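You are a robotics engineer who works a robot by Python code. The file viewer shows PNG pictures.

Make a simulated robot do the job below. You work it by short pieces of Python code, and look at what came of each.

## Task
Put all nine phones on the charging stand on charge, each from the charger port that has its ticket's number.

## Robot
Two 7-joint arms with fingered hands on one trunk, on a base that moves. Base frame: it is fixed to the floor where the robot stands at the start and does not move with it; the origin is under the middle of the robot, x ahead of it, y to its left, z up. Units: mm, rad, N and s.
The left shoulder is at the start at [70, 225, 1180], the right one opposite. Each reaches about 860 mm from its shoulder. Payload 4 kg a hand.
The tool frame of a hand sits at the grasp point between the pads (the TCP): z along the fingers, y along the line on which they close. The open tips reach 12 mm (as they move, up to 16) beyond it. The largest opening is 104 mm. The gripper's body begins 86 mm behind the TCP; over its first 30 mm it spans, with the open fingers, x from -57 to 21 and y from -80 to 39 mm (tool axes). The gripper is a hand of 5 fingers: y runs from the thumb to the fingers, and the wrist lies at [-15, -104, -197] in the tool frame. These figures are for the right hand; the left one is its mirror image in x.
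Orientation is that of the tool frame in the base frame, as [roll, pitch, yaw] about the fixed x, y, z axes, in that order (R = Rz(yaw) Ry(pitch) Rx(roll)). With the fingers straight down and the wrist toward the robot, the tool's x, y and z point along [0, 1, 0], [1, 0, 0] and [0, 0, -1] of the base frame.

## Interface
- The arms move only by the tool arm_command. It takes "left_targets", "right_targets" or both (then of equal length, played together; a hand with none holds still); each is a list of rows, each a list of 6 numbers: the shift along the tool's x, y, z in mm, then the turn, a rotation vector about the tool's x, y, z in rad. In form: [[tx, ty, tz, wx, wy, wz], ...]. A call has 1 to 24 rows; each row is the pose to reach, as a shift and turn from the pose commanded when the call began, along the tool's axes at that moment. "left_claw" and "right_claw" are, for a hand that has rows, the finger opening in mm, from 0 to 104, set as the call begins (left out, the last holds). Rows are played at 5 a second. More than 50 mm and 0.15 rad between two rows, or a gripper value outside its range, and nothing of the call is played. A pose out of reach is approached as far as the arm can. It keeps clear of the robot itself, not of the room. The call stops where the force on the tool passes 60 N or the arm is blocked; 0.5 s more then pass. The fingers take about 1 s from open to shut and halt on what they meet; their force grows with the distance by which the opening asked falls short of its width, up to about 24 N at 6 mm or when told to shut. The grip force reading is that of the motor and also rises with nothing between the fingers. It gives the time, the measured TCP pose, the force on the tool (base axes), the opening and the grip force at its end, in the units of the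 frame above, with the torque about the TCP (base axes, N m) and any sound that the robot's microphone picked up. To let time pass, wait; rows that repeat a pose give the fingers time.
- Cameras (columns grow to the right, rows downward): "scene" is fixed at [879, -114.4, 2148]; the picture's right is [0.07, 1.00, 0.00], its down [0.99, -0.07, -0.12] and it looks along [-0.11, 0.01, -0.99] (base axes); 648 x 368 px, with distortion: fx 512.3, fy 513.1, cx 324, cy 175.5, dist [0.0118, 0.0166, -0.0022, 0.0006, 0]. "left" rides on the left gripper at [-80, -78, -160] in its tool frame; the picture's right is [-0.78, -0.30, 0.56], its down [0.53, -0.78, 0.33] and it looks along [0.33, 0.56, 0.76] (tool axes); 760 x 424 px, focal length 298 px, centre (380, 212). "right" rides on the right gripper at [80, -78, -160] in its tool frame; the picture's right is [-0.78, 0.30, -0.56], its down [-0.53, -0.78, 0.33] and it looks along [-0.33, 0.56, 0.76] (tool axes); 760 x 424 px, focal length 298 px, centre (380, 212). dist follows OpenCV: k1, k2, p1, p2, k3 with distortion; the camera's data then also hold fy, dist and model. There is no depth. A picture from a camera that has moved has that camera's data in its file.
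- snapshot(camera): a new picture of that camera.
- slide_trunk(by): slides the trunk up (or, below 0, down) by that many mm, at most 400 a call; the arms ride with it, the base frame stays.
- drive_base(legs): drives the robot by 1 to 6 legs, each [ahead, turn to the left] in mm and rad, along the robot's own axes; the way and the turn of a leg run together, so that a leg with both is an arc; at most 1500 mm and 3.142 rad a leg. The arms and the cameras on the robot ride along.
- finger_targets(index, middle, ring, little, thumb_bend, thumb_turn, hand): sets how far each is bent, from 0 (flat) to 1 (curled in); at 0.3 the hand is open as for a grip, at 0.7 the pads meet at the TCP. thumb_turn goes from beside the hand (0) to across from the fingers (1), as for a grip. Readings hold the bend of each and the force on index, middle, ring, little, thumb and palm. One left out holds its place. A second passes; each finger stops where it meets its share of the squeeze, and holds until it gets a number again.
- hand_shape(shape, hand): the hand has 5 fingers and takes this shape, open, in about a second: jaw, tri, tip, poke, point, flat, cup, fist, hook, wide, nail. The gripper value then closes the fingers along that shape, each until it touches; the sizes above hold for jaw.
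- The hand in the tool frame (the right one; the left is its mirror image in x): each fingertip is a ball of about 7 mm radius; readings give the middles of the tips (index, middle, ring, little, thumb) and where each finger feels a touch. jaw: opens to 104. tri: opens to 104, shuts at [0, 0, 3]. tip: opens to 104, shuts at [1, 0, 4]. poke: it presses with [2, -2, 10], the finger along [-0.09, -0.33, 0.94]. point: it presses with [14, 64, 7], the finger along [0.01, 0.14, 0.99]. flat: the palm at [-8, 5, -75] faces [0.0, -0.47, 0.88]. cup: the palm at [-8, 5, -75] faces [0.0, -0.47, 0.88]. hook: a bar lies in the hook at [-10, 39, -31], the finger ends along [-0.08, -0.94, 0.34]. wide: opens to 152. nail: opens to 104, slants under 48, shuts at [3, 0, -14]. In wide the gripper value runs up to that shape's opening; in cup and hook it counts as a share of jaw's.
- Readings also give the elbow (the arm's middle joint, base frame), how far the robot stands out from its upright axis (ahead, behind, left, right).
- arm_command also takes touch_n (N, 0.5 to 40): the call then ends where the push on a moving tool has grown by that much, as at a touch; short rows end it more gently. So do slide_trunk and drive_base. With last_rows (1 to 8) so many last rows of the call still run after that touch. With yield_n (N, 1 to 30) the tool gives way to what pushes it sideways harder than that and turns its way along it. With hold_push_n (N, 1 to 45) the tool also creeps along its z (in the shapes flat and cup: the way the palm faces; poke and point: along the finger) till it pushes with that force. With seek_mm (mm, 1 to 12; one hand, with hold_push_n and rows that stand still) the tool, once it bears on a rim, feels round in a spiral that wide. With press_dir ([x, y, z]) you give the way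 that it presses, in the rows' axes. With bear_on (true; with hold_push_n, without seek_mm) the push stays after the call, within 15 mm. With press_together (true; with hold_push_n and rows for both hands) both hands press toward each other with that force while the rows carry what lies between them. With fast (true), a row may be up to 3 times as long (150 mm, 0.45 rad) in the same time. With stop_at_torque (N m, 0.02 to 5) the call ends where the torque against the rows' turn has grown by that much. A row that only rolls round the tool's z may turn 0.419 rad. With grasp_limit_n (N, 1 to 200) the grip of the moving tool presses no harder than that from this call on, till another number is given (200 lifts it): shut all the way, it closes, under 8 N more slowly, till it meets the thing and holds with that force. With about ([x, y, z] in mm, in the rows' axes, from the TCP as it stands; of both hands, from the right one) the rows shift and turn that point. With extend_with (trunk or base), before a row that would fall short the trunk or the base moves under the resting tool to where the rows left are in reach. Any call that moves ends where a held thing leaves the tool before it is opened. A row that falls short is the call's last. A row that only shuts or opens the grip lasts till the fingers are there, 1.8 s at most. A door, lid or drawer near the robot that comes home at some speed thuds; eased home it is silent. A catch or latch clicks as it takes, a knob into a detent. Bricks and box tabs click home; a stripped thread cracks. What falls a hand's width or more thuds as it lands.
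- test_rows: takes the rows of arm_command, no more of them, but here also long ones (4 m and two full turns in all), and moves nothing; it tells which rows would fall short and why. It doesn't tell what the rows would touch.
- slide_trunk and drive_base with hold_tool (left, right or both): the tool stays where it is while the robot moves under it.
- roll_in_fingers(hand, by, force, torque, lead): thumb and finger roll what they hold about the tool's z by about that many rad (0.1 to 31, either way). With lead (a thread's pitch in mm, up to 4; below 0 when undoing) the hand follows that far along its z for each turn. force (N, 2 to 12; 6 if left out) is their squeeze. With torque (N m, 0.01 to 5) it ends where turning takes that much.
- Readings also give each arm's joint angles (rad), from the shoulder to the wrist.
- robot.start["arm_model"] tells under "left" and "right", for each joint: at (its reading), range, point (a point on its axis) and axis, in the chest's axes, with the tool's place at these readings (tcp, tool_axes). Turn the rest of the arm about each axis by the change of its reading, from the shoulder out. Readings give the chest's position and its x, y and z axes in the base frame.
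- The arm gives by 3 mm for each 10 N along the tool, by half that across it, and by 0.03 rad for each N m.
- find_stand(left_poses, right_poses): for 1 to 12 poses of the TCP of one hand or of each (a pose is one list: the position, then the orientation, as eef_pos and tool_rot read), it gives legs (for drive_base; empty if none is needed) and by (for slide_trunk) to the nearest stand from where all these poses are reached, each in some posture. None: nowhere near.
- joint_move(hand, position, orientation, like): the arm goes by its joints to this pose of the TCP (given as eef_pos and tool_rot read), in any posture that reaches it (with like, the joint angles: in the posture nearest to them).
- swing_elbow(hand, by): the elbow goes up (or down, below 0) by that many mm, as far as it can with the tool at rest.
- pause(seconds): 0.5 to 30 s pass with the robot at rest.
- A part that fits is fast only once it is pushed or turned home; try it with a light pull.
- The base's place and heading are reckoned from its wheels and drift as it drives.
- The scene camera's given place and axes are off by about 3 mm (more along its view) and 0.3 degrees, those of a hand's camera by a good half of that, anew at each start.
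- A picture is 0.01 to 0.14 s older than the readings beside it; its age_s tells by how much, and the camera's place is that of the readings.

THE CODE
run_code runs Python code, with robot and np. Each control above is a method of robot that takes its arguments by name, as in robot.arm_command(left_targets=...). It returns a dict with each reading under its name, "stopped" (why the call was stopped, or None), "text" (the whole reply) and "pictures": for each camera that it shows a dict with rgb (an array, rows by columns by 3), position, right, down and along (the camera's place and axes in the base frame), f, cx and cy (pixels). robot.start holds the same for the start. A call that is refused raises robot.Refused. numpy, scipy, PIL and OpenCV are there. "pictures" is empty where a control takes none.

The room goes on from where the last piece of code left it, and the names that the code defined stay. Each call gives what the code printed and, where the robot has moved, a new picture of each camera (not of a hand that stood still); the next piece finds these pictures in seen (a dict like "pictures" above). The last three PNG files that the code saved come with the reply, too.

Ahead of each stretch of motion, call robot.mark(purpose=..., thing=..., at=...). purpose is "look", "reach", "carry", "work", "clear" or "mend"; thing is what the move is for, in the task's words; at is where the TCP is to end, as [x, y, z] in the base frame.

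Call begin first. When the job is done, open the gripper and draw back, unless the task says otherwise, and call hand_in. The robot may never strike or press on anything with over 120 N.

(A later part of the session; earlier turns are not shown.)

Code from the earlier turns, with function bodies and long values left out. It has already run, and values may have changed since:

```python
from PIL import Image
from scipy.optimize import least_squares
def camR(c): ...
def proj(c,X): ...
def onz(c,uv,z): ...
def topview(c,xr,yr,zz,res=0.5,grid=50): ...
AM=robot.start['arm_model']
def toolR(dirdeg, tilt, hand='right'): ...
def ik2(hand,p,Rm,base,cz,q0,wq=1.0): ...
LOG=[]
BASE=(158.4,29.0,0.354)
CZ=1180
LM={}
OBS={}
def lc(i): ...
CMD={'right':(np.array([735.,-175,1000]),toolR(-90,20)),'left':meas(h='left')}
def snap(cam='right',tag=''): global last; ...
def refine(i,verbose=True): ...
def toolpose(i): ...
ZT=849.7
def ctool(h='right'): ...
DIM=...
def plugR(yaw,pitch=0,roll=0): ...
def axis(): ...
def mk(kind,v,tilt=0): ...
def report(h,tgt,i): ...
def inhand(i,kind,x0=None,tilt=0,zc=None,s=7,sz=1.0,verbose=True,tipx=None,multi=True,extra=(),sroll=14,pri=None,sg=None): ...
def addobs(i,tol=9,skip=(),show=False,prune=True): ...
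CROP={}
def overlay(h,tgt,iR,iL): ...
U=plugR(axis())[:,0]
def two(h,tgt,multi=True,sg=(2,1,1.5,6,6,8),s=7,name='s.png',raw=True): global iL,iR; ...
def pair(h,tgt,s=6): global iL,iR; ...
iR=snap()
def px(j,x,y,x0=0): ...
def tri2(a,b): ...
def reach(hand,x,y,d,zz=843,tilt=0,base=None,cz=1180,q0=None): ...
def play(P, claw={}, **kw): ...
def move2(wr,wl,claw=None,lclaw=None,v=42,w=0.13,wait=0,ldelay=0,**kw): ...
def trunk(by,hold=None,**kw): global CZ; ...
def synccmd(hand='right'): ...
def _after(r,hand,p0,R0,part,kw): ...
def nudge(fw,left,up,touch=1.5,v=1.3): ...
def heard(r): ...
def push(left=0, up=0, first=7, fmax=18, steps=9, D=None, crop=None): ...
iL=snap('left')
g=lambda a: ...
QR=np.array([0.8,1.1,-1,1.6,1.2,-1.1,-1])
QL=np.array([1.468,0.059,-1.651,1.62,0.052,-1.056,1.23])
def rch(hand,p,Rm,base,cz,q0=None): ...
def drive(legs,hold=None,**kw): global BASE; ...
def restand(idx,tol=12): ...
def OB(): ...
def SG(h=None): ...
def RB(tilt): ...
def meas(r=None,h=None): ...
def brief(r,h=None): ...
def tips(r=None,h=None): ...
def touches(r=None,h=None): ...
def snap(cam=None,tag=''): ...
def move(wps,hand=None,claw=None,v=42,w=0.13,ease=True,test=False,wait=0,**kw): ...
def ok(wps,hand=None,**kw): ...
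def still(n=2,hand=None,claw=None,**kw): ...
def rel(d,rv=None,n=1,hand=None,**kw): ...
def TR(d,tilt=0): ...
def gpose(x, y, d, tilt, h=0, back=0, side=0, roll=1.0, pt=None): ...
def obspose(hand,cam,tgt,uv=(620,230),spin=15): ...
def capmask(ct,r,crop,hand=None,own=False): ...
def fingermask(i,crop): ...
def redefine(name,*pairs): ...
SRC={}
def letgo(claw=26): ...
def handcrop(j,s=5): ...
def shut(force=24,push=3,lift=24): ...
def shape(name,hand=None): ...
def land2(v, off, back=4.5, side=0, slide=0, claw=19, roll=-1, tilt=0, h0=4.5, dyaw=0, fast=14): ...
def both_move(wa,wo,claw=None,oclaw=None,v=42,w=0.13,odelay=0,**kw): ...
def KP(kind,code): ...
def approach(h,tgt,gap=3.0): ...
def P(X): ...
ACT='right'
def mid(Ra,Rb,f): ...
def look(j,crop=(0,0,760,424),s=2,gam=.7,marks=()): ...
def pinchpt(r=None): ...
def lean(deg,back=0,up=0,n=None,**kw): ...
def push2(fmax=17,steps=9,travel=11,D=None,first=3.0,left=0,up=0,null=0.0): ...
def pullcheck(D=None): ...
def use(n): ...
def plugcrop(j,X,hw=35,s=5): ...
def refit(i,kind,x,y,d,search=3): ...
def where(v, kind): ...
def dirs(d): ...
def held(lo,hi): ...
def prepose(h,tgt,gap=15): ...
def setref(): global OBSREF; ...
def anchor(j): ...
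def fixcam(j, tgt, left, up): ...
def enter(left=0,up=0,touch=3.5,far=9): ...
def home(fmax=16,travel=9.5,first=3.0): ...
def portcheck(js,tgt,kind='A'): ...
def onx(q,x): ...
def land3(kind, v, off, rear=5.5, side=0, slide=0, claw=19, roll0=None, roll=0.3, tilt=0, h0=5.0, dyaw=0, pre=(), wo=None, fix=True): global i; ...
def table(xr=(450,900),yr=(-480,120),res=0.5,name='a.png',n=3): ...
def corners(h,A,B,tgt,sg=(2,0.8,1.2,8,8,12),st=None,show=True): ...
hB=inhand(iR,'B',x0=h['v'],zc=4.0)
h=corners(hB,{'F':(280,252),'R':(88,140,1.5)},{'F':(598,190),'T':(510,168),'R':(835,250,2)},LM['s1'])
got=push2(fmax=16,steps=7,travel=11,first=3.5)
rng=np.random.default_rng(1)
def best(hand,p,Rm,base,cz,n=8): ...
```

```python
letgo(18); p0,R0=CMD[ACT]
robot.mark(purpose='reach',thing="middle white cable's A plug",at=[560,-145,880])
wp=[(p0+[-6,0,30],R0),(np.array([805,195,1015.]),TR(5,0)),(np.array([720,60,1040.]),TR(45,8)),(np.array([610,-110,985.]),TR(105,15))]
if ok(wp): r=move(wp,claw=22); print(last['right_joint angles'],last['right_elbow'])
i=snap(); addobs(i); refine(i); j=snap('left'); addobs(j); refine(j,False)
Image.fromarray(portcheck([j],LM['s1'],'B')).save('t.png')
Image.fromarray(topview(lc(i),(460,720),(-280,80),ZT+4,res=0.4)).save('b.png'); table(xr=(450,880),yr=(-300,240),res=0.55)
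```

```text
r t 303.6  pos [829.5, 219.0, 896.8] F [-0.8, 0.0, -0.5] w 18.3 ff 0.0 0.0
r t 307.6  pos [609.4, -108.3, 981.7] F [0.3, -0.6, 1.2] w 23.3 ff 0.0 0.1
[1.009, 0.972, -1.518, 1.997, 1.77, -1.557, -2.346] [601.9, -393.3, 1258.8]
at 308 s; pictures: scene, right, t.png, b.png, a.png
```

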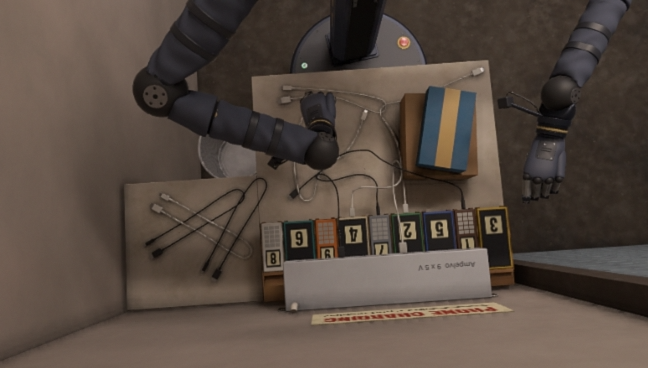

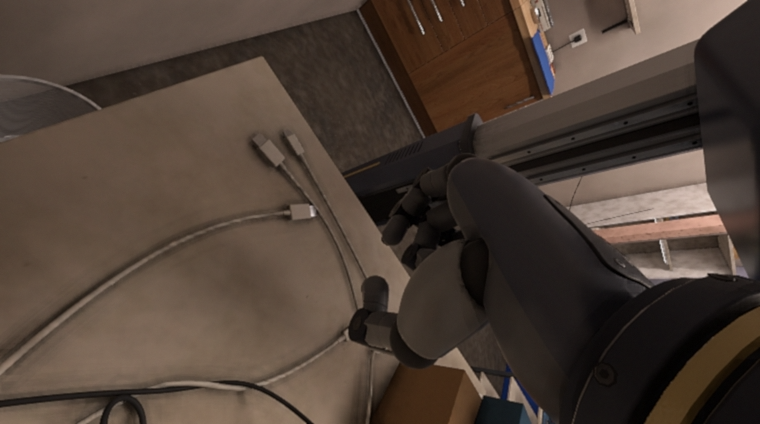

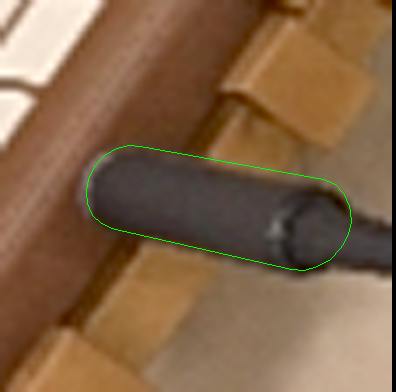

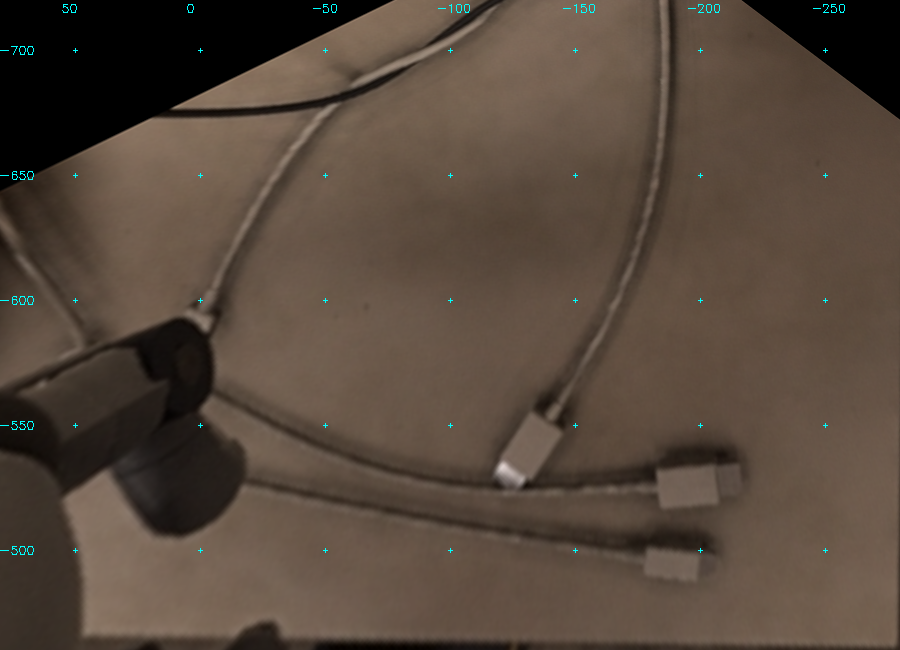

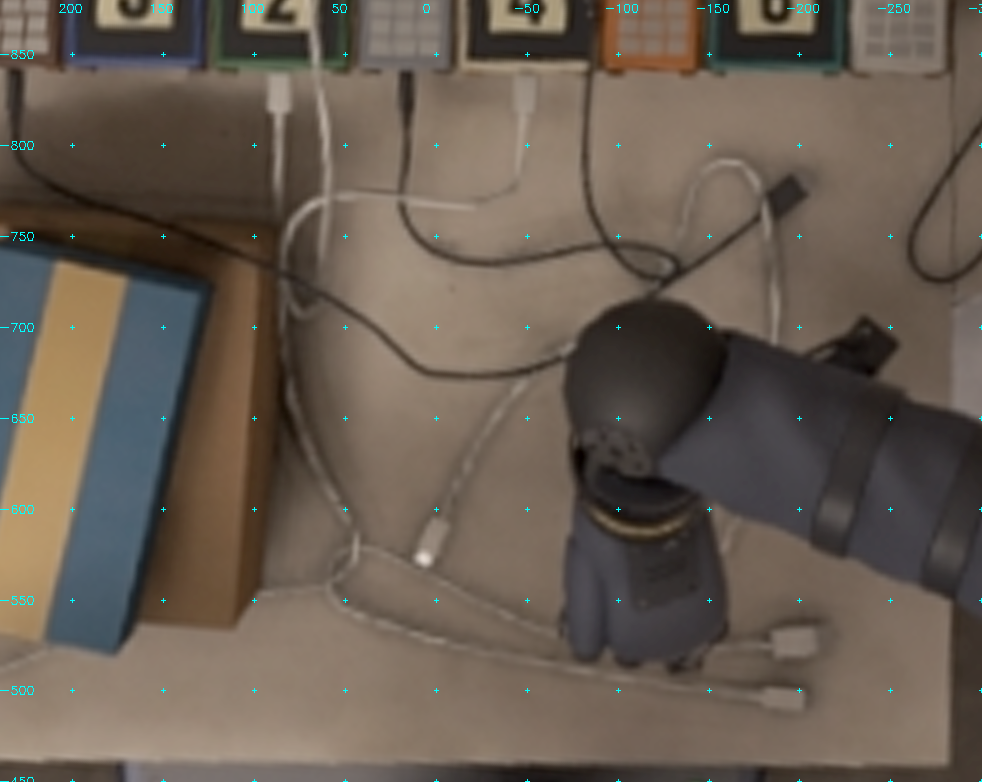

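```python
import inspect
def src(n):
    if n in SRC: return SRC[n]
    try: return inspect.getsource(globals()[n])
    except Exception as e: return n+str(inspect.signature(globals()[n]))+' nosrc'
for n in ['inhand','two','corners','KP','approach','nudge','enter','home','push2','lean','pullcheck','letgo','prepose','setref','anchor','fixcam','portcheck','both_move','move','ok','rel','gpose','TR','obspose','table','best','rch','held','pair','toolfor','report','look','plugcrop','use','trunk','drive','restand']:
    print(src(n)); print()
print(DIM)
```

```text
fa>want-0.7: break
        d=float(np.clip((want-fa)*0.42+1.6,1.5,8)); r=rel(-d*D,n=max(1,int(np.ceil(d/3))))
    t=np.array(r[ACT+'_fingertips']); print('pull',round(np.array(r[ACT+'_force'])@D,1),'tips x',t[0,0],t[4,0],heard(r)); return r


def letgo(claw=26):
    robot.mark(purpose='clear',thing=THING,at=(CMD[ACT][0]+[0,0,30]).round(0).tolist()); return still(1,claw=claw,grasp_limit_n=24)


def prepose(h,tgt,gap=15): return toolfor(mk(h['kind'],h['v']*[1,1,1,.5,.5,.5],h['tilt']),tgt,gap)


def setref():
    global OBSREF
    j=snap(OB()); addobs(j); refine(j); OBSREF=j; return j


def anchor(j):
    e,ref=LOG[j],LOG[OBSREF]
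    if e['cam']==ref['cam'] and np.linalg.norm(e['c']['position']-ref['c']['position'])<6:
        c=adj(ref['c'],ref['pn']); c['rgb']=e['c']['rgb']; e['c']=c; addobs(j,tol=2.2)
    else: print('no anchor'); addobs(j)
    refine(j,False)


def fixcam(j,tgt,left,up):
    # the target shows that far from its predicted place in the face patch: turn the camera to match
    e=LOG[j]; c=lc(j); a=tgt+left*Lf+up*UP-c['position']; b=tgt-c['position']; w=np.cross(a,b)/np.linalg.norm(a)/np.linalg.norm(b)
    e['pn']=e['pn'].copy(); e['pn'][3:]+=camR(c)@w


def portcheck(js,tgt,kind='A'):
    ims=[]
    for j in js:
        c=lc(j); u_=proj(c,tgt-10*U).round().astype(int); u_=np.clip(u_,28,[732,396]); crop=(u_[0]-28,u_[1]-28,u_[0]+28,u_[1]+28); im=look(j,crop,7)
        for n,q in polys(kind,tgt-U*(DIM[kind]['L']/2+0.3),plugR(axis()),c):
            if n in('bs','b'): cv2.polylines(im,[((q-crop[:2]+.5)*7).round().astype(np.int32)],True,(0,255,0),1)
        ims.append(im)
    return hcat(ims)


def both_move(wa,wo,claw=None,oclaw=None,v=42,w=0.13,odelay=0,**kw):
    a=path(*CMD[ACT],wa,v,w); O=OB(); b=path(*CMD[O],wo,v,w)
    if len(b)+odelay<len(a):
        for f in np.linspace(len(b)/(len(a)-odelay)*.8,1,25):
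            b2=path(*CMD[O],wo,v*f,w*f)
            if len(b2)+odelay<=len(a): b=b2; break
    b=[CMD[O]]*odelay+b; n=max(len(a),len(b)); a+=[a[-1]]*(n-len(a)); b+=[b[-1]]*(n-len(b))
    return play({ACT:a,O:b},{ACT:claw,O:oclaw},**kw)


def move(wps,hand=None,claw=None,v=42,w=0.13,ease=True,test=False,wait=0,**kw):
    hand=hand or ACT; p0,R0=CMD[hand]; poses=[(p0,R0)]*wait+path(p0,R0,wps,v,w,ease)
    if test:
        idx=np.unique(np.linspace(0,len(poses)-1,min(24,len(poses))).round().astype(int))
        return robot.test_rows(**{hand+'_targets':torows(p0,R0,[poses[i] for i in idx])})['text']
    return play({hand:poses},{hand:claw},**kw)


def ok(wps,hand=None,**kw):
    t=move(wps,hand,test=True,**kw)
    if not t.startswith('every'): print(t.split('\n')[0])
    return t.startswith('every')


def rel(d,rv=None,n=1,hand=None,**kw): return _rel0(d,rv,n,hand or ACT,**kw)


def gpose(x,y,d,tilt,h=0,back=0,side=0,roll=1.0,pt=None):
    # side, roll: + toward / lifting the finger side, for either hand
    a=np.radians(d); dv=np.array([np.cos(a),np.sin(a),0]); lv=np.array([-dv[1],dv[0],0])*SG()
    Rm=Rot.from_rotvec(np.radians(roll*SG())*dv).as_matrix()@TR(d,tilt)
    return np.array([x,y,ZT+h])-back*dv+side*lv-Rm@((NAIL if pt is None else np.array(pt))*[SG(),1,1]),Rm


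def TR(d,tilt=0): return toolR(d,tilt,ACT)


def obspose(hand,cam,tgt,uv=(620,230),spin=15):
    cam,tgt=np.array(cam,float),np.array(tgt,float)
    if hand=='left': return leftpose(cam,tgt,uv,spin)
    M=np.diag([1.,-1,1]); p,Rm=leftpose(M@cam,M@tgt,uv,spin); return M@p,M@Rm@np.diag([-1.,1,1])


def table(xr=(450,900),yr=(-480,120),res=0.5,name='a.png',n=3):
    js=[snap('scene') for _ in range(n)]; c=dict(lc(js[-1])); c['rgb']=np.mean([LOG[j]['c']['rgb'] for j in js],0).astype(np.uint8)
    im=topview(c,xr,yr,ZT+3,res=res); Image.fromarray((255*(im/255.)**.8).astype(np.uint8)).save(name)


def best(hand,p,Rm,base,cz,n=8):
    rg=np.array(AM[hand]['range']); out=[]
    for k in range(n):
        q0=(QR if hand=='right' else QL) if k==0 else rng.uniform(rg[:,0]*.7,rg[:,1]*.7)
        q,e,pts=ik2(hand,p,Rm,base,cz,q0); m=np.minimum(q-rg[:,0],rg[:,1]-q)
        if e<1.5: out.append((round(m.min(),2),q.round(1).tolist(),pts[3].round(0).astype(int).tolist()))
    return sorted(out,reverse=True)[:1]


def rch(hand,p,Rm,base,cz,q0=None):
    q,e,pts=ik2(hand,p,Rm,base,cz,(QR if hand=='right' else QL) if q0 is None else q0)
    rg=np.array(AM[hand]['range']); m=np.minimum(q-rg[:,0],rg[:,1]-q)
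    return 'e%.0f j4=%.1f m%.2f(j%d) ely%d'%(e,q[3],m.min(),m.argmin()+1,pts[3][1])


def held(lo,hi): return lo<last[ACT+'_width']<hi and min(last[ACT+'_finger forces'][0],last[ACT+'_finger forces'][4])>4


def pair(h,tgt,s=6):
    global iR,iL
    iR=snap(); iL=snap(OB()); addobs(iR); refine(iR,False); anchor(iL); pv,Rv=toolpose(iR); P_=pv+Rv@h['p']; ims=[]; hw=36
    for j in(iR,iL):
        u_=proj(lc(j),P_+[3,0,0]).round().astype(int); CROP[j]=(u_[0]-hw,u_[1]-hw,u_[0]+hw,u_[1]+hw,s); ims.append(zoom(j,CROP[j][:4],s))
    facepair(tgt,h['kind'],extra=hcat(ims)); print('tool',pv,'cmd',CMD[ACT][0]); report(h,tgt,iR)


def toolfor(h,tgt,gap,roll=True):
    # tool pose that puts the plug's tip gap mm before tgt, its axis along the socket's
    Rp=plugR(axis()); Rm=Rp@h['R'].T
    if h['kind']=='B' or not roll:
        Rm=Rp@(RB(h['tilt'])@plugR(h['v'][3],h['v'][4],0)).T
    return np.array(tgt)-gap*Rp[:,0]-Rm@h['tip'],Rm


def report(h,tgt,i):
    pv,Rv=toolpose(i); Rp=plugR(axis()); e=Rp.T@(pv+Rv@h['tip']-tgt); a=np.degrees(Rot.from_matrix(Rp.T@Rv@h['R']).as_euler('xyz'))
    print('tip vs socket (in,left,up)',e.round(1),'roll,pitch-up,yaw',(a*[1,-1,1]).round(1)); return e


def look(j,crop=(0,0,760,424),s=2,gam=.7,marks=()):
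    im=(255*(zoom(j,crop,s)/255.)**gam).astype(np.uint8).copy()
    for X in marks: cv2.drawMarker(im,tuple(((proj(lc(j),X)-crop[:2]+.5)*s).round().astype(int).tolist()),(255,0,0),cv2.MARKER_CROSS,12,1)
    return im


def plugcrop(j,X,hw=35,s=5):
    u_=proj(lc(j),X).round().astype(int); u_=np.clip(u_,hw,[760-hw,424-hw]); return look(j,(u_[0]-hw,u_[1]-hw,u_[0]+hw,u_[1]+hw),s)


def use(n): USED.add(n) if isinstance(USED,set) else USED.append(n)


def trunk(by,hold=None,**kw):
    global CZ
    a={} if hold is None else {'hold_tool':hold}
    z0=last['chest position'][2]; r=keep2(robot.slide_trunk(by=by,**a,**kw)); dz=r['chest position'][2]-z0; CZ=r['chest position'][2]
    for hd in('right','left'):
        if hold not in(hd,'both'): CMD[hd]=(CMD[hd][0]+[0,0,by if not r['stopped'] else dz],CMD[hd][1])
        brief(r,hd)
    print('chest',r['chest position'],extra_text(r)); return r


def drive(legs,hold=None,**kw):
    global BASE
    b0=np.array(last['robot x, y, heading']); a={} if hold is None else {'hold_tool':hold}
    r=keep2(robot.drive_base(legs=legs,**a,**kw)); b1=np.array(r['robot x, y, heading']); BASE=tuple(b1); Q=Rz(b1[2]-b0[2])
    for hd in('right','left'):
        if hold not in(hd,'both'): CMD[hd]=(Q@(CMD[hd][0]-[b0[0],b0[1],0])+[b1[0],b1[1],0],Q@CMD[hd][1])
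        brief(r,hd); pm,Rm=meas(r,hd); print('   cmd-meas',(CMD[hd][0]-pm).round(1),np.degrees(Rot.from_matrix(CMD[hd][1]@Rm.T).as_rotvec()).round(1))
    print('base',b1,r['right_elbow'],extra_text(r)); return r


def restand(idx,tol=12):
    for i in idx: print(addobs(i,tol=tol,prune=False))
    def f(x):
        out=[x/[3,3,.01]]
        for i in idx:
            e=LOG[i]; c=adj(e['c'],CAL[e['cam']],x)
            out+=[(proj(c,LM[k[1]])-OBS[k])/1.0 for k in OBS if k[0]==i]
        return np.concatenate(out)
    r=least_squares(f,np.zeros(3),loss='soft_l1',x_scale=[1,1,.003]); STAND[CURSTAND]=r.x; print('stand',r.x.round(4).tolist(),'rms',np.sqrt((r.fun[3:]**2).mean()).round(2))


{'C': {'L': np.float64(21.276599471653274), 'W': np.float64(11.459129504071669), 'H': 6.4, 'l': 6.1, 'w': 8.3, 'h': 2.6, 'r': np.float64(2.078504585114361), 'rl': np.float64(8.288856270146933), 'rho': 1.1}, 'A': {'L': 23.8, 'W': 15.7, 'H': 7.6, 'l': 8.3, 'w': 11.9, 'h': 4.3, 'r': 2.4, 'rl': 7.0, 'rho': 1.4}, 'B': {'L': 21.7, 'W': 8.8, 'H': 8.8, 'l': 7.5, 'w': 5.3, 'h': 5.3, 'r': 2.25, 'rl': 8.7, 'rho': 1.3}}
at 308 s; pictures: none, as the robot has not moved
```

```python
table()
i=snap()
look(i)
print(CMD)
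```

```text
{'right': (array([ 610., -110.,  985.]), array([[ 0.25, -0.97, -0.07],
       [-0.93, -0.26,  0.25],
       [-0.26,  0.  , -0.97]])), 'left': (array([ 828.36,  322.43, 1033.39]), array([[ 0.32,  0.69,  0.65],
       [ 0.89, -0.45,  0.04],
       [ 0.32,  0.56, -0.76]]))}
at 308 s; pictures: a.png
```

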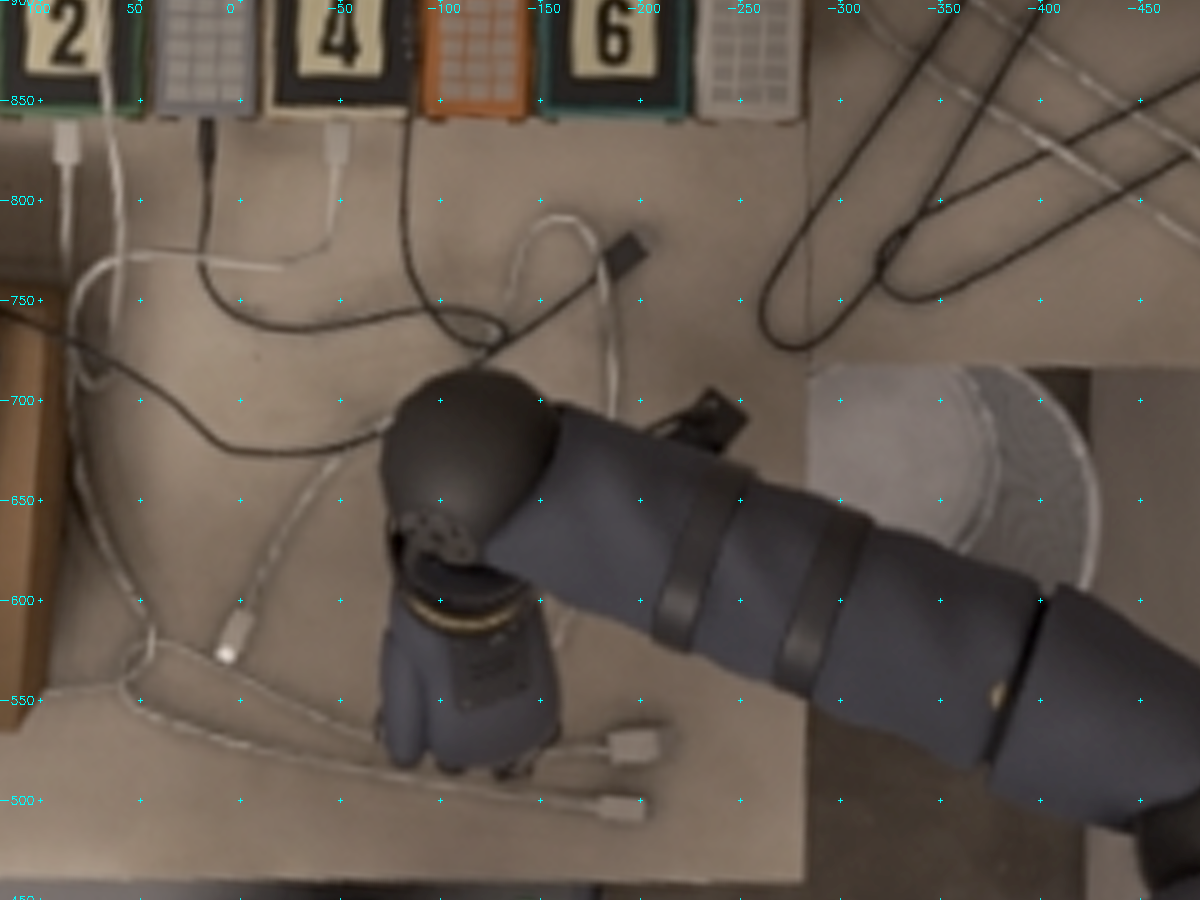

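```python
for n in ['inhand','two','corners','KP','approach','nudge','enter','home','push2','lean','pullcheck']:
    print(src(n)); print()
Image.fromarray(look(i)).save('s.png')
```

```text
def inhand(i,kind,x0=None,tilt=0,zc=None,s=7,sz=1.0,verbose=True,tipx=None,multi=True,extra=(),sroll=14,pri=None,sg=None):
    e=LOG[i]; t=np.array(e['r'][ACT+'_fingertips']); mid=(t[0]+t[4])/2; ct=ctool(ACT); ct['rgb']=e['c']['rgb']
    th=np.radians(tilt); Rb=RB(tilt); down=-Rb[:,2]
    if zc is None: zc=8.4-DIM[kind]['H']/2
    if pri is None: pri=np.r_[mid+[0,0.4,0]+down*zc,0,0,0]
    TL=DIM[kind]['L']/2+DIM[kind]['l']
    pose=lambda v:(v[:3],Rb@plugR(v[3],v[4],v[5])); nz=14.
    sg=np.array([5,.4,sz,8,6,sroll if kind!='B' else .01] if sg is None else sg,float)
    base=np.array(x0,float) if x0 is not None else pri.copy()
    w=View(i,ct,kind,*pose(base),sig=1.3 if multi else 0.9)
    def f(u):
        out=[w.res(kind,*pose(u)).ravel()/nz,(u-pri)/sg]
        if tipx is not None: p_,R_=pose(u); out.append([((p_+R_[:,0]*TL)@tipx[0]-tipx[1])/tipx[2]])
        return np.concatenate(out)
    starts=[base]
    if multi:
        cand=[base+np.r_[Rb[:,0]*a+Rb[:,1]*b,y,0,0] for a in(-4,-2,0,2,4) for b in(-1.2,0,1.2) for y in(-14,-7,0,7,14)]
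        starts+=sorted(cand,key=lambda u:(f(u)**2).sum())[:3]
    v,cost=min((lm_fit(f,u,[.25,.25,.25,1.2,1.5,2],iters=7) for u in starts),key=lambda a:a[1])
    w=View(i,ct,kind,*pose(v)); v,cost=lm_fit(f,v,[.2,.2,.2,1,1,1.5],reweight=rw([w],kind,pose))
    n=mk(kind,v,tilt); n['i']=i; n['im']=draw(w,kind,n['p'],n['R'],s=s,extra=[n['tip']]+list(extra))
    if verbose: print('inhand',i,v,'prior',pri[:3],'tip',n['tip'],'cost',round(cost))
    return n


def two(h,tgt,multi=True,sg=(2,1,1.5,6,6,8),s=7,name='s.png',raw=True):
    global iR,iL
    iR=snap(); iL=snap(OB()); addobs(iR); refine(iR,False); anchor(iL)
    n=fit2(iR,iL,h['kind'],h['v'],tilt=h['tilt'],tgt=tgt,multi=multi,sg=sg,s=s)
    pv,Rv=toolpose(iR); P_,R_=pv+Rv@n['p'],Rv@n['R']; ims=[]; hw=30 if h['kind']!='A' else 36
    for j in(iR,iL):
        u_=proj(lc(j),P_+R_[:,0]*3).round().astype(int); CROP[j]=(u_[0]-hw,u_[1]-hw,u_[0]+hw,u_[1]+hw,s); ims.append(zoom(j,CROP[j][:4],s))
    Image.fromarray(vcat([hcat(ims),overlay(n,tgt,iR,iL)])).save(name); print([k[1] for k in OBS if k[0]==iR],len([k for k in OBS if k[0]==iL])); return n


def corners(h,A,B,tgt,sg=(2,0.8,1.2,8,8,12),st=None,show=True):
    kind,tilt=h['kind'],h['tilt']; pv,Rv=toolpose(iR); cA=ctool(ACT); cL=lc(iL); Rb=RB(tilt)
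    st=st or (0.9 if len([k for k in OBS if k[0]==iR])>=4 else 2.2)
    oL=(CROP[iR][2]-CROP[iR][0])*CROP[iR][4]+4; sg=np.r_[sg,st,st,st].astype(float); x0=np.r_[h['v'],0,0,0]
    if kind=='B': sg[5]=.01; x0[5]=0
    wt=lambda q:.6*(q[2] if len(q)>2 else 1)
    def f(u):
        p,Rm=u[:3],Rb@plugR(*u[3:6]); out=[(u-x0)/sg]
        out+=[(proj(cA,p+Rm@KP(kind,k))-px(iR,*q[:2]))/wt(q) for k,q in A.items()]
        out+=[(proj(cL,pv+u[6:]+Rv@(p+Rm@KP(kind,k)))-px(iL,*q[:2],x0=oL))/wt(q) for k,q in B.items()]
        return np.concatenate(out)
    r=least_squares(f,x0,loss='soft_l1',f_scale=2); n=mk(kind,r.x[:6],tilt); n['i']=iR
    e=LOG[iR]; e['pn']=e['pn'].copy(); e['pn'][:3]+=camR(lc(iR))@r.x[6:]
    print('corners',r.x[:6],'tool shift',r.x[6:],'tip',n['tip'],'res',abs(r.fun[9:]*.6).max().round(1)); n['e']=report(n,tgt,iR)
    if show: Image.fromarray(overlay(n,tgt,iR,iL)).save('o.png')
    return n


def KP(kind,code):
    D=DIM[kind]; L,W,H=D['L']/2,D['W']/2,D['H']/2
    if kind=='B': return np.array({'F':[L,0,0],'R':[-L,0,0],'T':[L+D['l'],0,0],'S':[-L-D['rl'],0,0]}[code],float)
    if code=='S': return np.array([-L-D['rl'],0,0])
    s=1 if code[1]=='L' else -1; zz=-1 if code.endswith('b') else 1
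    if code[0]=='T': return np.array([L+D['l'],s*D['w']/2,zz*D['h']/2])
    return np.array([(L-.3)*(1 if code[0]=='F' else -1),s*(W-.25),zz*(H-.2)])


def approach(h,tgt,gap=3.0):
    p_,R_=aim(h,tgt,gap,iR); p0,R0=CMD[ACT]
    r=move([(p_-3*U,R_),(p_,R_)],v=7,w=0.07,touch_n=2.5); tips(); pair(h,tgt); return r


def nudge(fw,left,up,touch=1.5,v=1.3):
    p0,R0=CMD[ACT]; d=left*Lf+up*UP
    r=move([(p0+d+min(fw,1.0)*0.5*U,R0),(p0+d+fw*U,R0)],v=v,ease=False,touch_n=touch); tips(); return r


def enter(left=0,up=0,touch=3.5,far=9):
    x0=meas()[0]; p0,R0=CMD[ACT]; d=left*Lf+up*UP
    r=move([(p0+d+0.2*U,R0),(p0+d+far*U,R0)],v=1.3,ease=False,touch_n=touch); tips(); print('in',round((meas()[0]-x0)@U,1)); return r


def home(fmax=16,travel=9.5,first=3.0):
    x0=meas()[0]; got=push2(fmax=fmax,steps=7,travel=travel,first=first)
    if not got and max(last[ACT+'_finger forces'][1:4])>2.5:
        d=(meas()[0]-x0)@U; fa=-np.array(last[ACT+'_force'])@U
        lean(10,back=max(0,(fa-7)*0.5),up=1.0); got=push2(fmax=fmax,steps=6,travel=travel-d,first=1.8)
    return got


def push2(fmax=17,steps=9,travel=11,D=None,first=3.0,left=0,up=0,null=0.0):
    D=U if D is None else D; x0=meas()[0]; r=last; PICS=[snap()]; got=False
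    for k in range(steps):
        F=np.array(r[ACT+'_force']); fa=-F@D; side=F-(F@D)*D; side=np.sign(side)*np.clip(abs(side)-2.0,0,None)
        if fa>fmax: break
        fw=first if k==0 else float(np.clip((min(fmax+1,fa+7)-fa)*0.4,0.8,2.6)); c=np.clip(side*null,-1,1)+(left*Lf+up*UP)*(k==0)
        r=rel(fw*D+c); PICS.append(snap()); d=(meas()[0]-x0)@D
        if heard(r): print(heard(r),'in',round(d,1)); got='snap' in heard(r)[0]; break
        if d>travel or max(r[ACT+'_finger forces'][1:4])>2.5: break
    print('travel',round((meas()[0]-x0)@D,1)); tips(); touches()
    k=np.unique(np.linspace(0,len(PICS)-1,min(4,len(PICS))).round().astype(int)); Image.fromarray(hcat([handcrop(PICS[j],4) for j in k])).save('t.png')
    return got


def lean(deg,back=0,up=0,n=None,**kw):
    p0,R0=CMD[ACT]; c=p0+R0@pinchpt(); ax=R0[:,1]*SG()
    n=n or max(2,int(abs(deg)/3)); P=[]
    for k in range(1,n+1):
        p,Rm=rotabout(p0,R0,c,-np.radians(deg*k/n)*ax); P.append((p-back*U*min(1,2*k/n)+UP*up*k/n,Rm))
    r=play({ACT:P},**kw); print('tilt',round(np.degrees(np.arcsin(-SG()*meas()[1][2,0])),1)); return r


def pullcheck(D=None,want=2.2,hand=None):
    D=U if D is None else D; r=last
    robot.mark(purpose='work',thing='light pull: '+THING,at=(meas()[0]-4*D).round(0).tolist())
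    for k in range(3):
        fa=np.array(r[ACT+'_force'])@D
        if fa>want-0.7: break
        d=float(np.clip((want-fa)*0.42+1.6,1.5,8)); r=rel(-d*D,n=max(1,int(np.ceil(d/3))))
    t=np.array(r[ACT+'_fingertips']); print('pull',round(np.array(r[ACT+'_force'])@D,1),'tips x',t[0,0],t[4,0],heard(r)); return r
at 308 s; pictures: s.png
```

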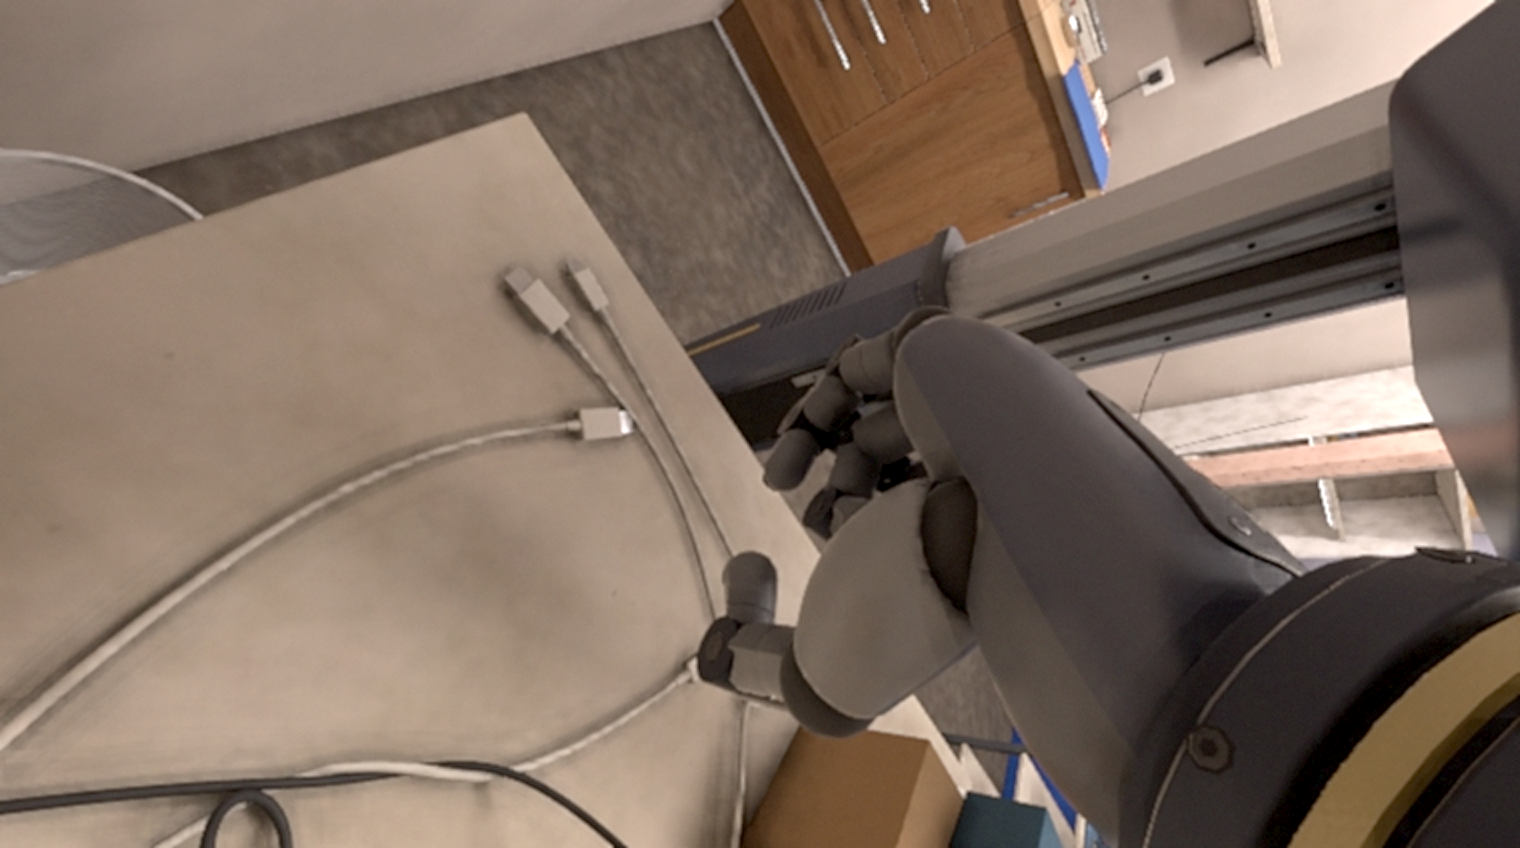

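```python
WHITE=True
c=lc(i); a=onz(c,(581/2,424/2),ZT+7); b=onz(c,(620/2,424/2),ZT+7); print(a,b,np.degrees(np.arctan2(*(b-a)[[1,0]])))
m=(a+b)/2
v,off,im=refit(i,'A',m[0],m[1],np.degrees(np.arctan2(*(b-a)[[1,0]])),search=4)
Image.fromarray(im).save('s.png')
for tilt in (15,20,26,30,36):
    back=DIM['A']['L']/2-5.5-8*np.sin(np.radians(tilt))
    pg,Rg=gpose(v[0],v[1],v[2],tilt,back=back,roll=.3)
    print(tilt,ok([(pg+[0,0,27],Rg),(pg,Rg)]),rch('right',pg,Rg,BASE,CZ,np.array(last['right_joints']) if 'right_joints' in last else None))
print([k for k in last.keys()])
```

```text
[ 553.7  -139.44  856.7 ] [ 535.27 -125.24  856.7 ] 142.39060410848896
plug [ 544.85 -134.    145.46] off [-0.59  2.84 -2.33]
15 True e0 j4=1.9 m0.23(j7) ely-332
20 True e0 j4=1.8 m0.12(j7) ely-338
26 True e4 j4=1.8 m0.03(j7) ely-324
right hand would fall short: row 7, 8 (row 7: joint 7 at its end (1 is at the shoulder); short by 11.0 mm and 0.035 rad; another posture of the arm reaches the last pose; with extend_with the robot looks for a place from which the rows are in reach)
30 False e16 j4=1.8 m0.03(j7) ely-328
right hand would fall short: row 6, 7, 8 (row 6: joint 7 at its end (1 is at the shoulder); short by 8.0 mm and 0.035 rad; another posture of the arm reaches the last pose; with extend_with the robot looks for a place from which the rows are in reach)
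36 False e34 j4=1.8 m0.03(j7) ely-333
['stopped', 'text', 'time', 'left_eef_pos', 'left_tool_rot', 'left_force', 'left_wrist_torque', 'left_width', 'left_grip_force', 'left_shape', 'left_bend', 'left_finger forces', 'left_fingertips', 'left_joint angles', 'left_elbow', 'right_eef_pos', 'right_tool_rot', 'right_force', 'right_wrist_torque', 'right_width', 'right_grip_force', 'right_shape', 'right_bend', 'right_finger forces', 'right_fingertips', 'right_joint angles', 'right_elbow', "right joints allow a turn about the tool's z of", 'trunk travel left (down, up)', 'robot x, y, heading', 'stands out', 'chest position', 'chest axes', 'pictures']
at 308 s; pictures: scene, s.png
```

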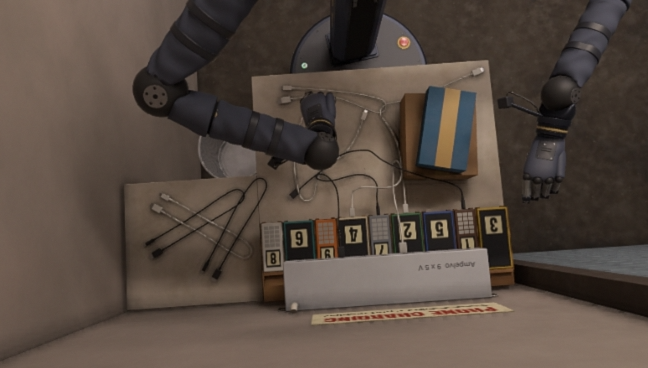

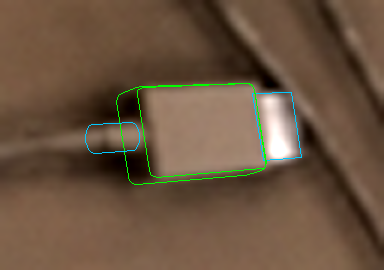

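```python
q0=np.array(last['right_joint angles'])
for d in (145,140,136):
  for tilt in (24,28,32):
    back=DIM['A']['L']/2-5.5-8*np.sin(np.radians(tilt))
    pg,Rg=gpose(v[0],v[1],d,tilt,back=back,roll=.3)
    print(d,tilt,rch('right',pg,Rg,BASE,CZ,q0))
tgt=LM['p5']; print(tgt,axis(),U)
for tilt in (26,30):
    hh=mk('A',np.array([-0.5,-.5,-7,0,0,0.]),tilt); pp,Rp=prepose(hh,tgt,15); print(pp,rch('right',pp,Rp,BASE,CZ))
po,Ro=obspose('left',(705,tgt[1]+66,1100),tgt+[-16,0,0]); print(po,rch('left',po,Ro,BASE,CZ))
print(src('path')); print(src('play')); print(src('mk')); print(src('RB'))
```

```text
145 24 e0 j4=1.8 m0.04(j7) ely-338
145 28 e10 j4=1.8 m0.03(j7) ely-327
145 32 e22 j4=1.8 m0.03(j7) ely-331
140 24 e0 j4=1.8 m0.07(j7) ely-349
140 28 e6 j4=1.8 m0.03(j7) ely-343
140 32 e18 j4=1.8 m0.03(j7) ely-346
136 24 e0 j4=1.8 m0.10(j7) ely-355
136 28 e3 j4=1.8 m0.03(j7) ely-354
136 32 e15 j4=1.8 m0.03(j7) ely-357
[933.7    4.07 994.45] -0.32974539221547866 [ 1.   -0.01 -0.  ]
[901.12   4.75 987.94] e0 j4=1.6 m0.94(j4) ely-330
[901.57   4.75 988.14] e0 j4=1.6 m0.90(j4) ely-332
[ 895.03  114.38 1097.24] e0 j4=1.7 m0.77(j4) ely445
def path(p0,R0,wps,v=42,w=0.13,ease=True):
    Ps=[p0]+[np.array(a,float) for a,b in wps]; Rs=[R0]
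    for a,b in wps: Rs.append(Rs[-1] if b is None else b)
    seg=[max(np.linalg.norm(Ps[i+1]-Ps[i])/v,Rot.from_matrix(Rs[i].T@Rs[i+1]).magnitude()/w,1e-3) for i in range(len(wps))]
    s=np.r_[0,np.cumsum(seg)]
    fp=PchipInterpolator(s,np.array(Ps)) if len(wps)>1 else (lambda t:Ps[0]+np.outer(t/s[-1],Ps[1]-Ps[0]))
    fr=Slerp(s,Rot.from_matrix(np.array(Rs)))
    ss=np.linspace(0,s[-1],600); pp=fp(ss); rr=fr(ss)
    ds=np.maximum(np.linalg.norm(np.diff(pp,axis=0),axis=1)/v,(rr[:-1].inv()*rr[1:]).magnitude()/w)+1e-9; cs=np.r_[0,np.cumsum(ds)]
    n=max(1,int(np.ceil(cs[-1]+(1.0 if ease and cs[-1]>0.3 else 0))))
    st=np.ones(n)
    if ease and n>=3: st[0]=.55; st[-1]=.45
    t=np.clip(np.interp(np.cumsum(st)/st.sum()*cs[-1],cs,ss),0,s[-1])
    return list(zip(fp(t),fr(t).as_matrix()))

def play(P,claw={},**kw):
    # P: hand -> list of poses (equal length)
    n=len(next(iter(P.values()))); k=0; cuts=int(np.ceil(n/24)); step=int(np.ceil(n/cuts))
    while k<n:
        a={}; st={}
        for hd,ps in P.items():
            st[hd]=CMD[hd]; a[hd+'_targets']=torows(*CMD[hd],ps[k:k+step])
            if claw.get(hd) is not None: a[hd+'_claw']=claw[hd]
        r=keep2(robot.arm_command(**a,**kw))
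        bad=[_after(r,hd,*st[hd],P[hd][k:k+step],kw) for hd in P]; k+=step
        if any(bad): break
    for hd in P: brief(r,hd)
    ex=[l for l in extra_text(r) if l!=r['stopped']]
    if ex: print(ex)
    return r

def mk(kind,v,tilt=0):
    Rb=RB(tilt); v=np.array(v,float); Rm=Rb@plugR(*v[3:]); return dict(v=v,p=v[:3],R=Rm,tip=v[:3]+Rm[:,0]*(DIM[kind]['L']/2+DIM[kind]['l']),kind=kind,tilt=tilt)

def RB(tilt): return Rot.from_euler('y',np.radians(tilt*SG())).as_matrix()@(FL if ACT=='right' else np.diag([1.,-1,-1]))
at 308 s; pictures: none, as the robot has not moved
```

```python
redefine('land3',('wo=None,fix=True','wo=None,fix=True,yoff=0'),('gpose(v[0],v[1],v[2],tilt','gpose(v[0],v[1],v[2]+yoff,tilt'),('v[2]+dyaw,tilt','v[2]+dyaw+yoff,tilt'))
THING='USB-A plug of the cable for phone 5'; tgt=LM['p5'].copy(); DEST=[901,5,988]
robot.mark(purpose='reach',thing=THING,at=[548,-136,845])
wo=[(np.array([850,270,1092.]),mid(CMD['left'][1],Ro,.4)),(po,Ro)]
print(ok(wo,'left'))
res=land3('A',v,off,rear=5.8,claw=23,tilt=24,h0=5.5,yoff=-4,wo=wo)
v,off=res
```

```text
True
r t 309.5  pos [541.1, -134.1, 871.0] F [0.4, 0.4, 0.2] w 23.3 ff 0.0 0.0
l t 309.5  pos [897.3, 118.7, 1094.6] F [0.2, -0.5, 0.3] w 18.8 ff 0.0 0.1
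plug [ 543.06 -133.01  145.97] off [-0.3   3.75 -1.34]
r t 310.8  pos [539.5, -135.8, 848.5] F [0.0, 0.9, 0.1] w 23.3 ff 0.1 0.1
plug [ 542.43 -132.46  145.62] off [-0.81  2.68 -1.37]
pads from rear, side, height [ 6.2  2.  11.9]
r t 311.9 stopped in row 3 touch pos [539.1, -135.1, 846.0] F [0.1, 0.1, 1.7] w 23.2 ff 0.9 0.3
tips [  2.2  18.9 -13.7] [  2.3 -19.5 -14.6]
touch [(0, [5.7, 14.2, -6.7], [537, -151, 850]), (4, [7.9, -14.0, -8.3], [556, -131, 850])]
plug [ 543.15 -132.08  145.79] off [0.11 3.18 0.77]
pads from rear, side, height [5.7 1.8 9. ]
hand dir 141.1
at 312 s; pictures: scene, right, left, s.png
```

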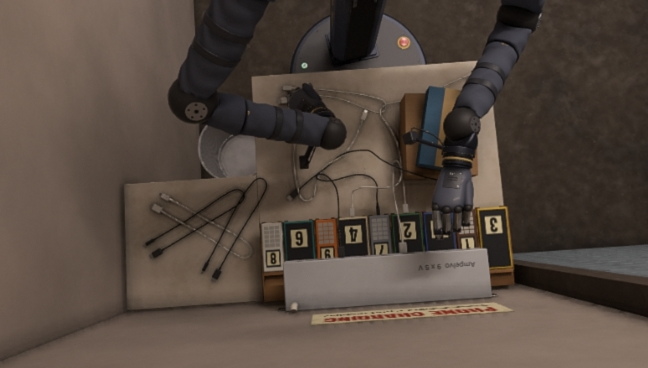

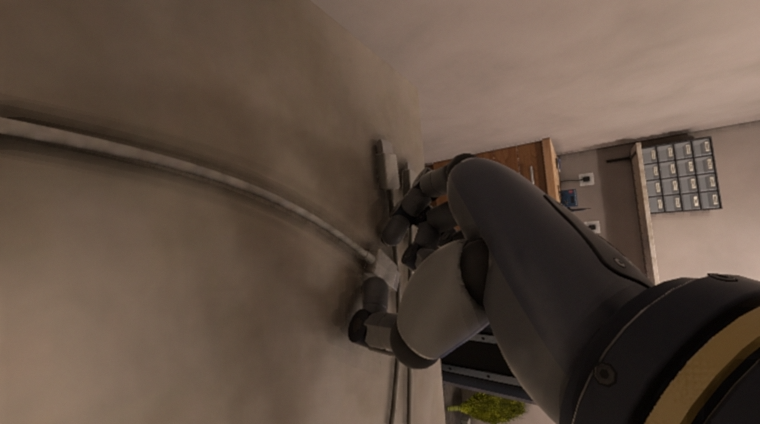

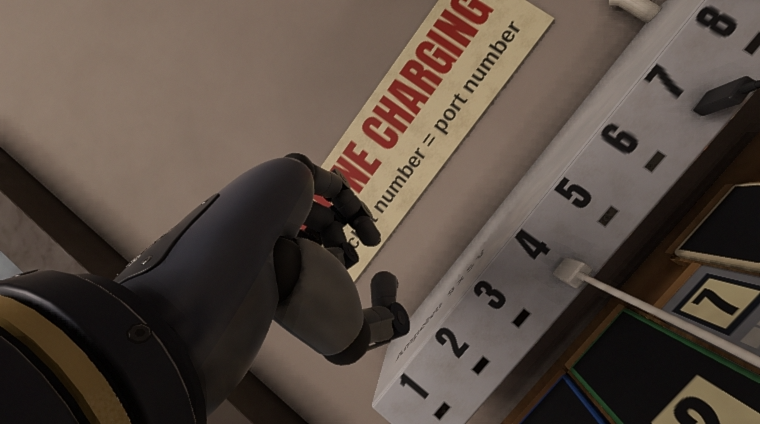

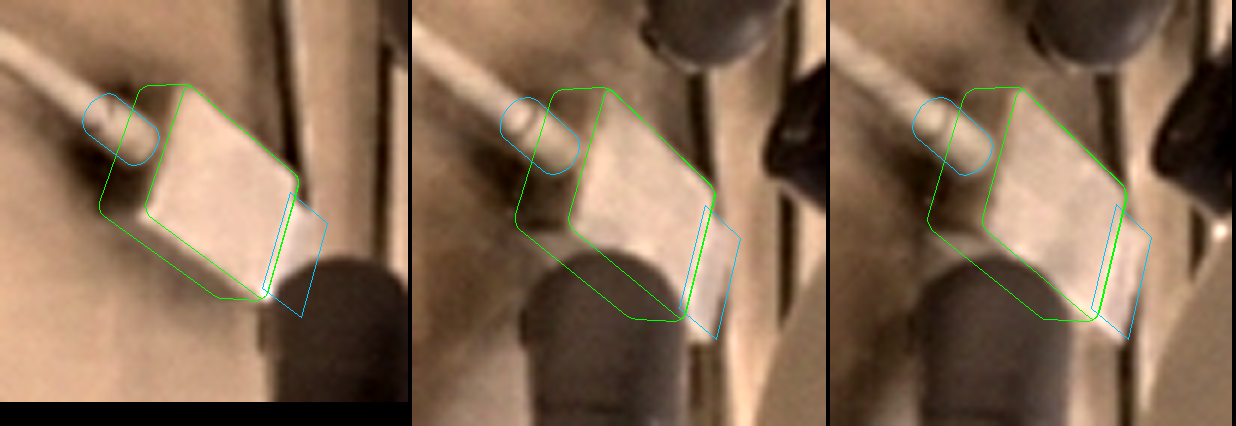

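```python
setref()
ic=shut(22,push=4)
print(held(10,20),last['right_width'])
h=inhand(ic,'A',tilt=24,x0=[-0.5,-.5,-7,0,0,0],pri=np.array([-0.5,-.5,-7,0,0,0.]),sg=[3,.8,1.5,6,6,8])
Image.fromarray(h['im']).save('t.png')
```

```text
pic 278 ['p2', 'p3', 'p5', 'p6'] shift [ 1.8  1.5 -0.3] rot [-1.3 -0.3 -2.2] rms 0.14
r t 312.6  pos [539.3, -135.0, 846.1] F [0.6, -0.9, 2.9] w 23.0 ff 2.5 0.5
r t 313.6  pos [538.9, -135.6, 846.0] F [-1.0, 0.1, 2.0] w 15.0 ff 2.4 1.2
tips [  2.9  12.5 -13.8] [  2.4 -16.1 -14.7]
r t 314.7  pos [539.1, -135.5, 846.4] F [-0.2, -0.9, 7.1] w 11.2 ff 23.7 20.6
tips [  3.   12.  -13.9] [  3.1 -14.  -15. ]
r t 316.0  pos [540.4, -136.2, 868.4] F [0.0, -0.1, 1.0] w 9.1 ff 10.3 10.2
tips [  3.2  12.7 -13. ] [  2.9 -14.9 -14.2]
touch [(0, [0.5, 6.2, -10.2], [540, -144, 878]), (4, [1.0, -8.8, -9.7], [550, -132, 877])]
False 9.1
inhand 281 [-1.    0.03 -4.78  0.74 -1.06 -7.36] prior [-0.5 -0.5 -7. ] tip [-19.3    0.29   3.78] cost 114
at 316 s; pictures: scene, right, s.png, t.png
```

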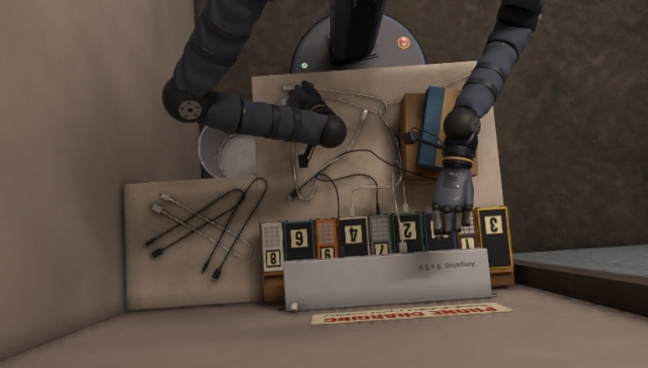

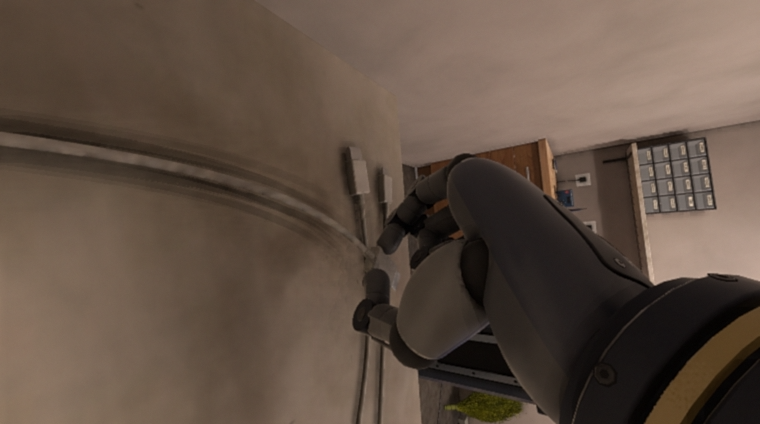

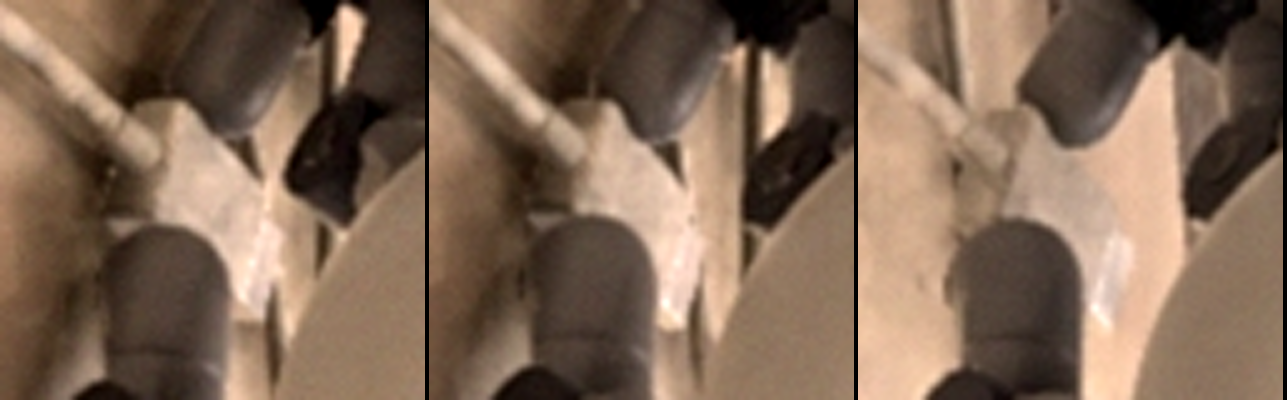

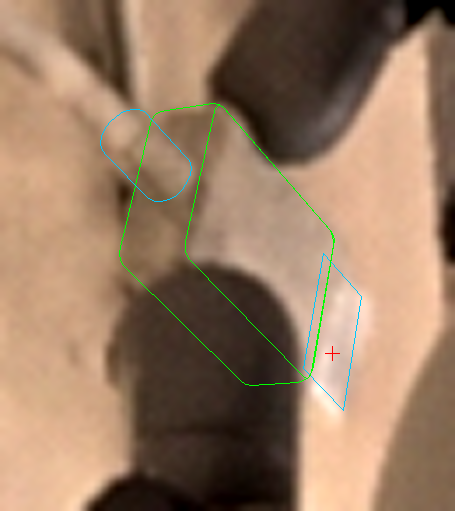

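```python
pp,Rp=prepose(h,tgt,15)
w=[(np.array([560,-132,915.]),TR(132,22)),(np.array([680,-75,990.]),TR(72,22)),(np.array([820,-8,1018.]),TR(12,24)),(pp+[-18,0,8],Rp),(pp,Rp)]
if ok(w):
    r=move(w,v=36); print(held(7,20)); h=two(h,tgt,sg=(2,1,1.5,6,6,8)); report(h,tgt,iR)
```

```text
r t 320.9  pos [900.2, 2.8, 987.8] F [0.8, 0.3, -0.3] w 8.4 ff 13.7 13.5
True
fit2 [-0.1  -1.89 -3.52 -6.68 -2.98 -0.31] tip [-17.98  -4.24   5.59] cost 1831
tip vs socket (in,left,up) [-14.7  -4.6  -4.1] roll,pitch-up,yaw [ 3.7 -2.7 -7. ]
['p1', 't4', 't2', 't5', 't1', 't3'] 2
tip vs socket (in,left,up) [-14.7  -4.6  -4.1] roll,pitch-up,yaw [ 3.7 -2.7 -7. ]
at 321 s; pictures: scene, right, s.png
```

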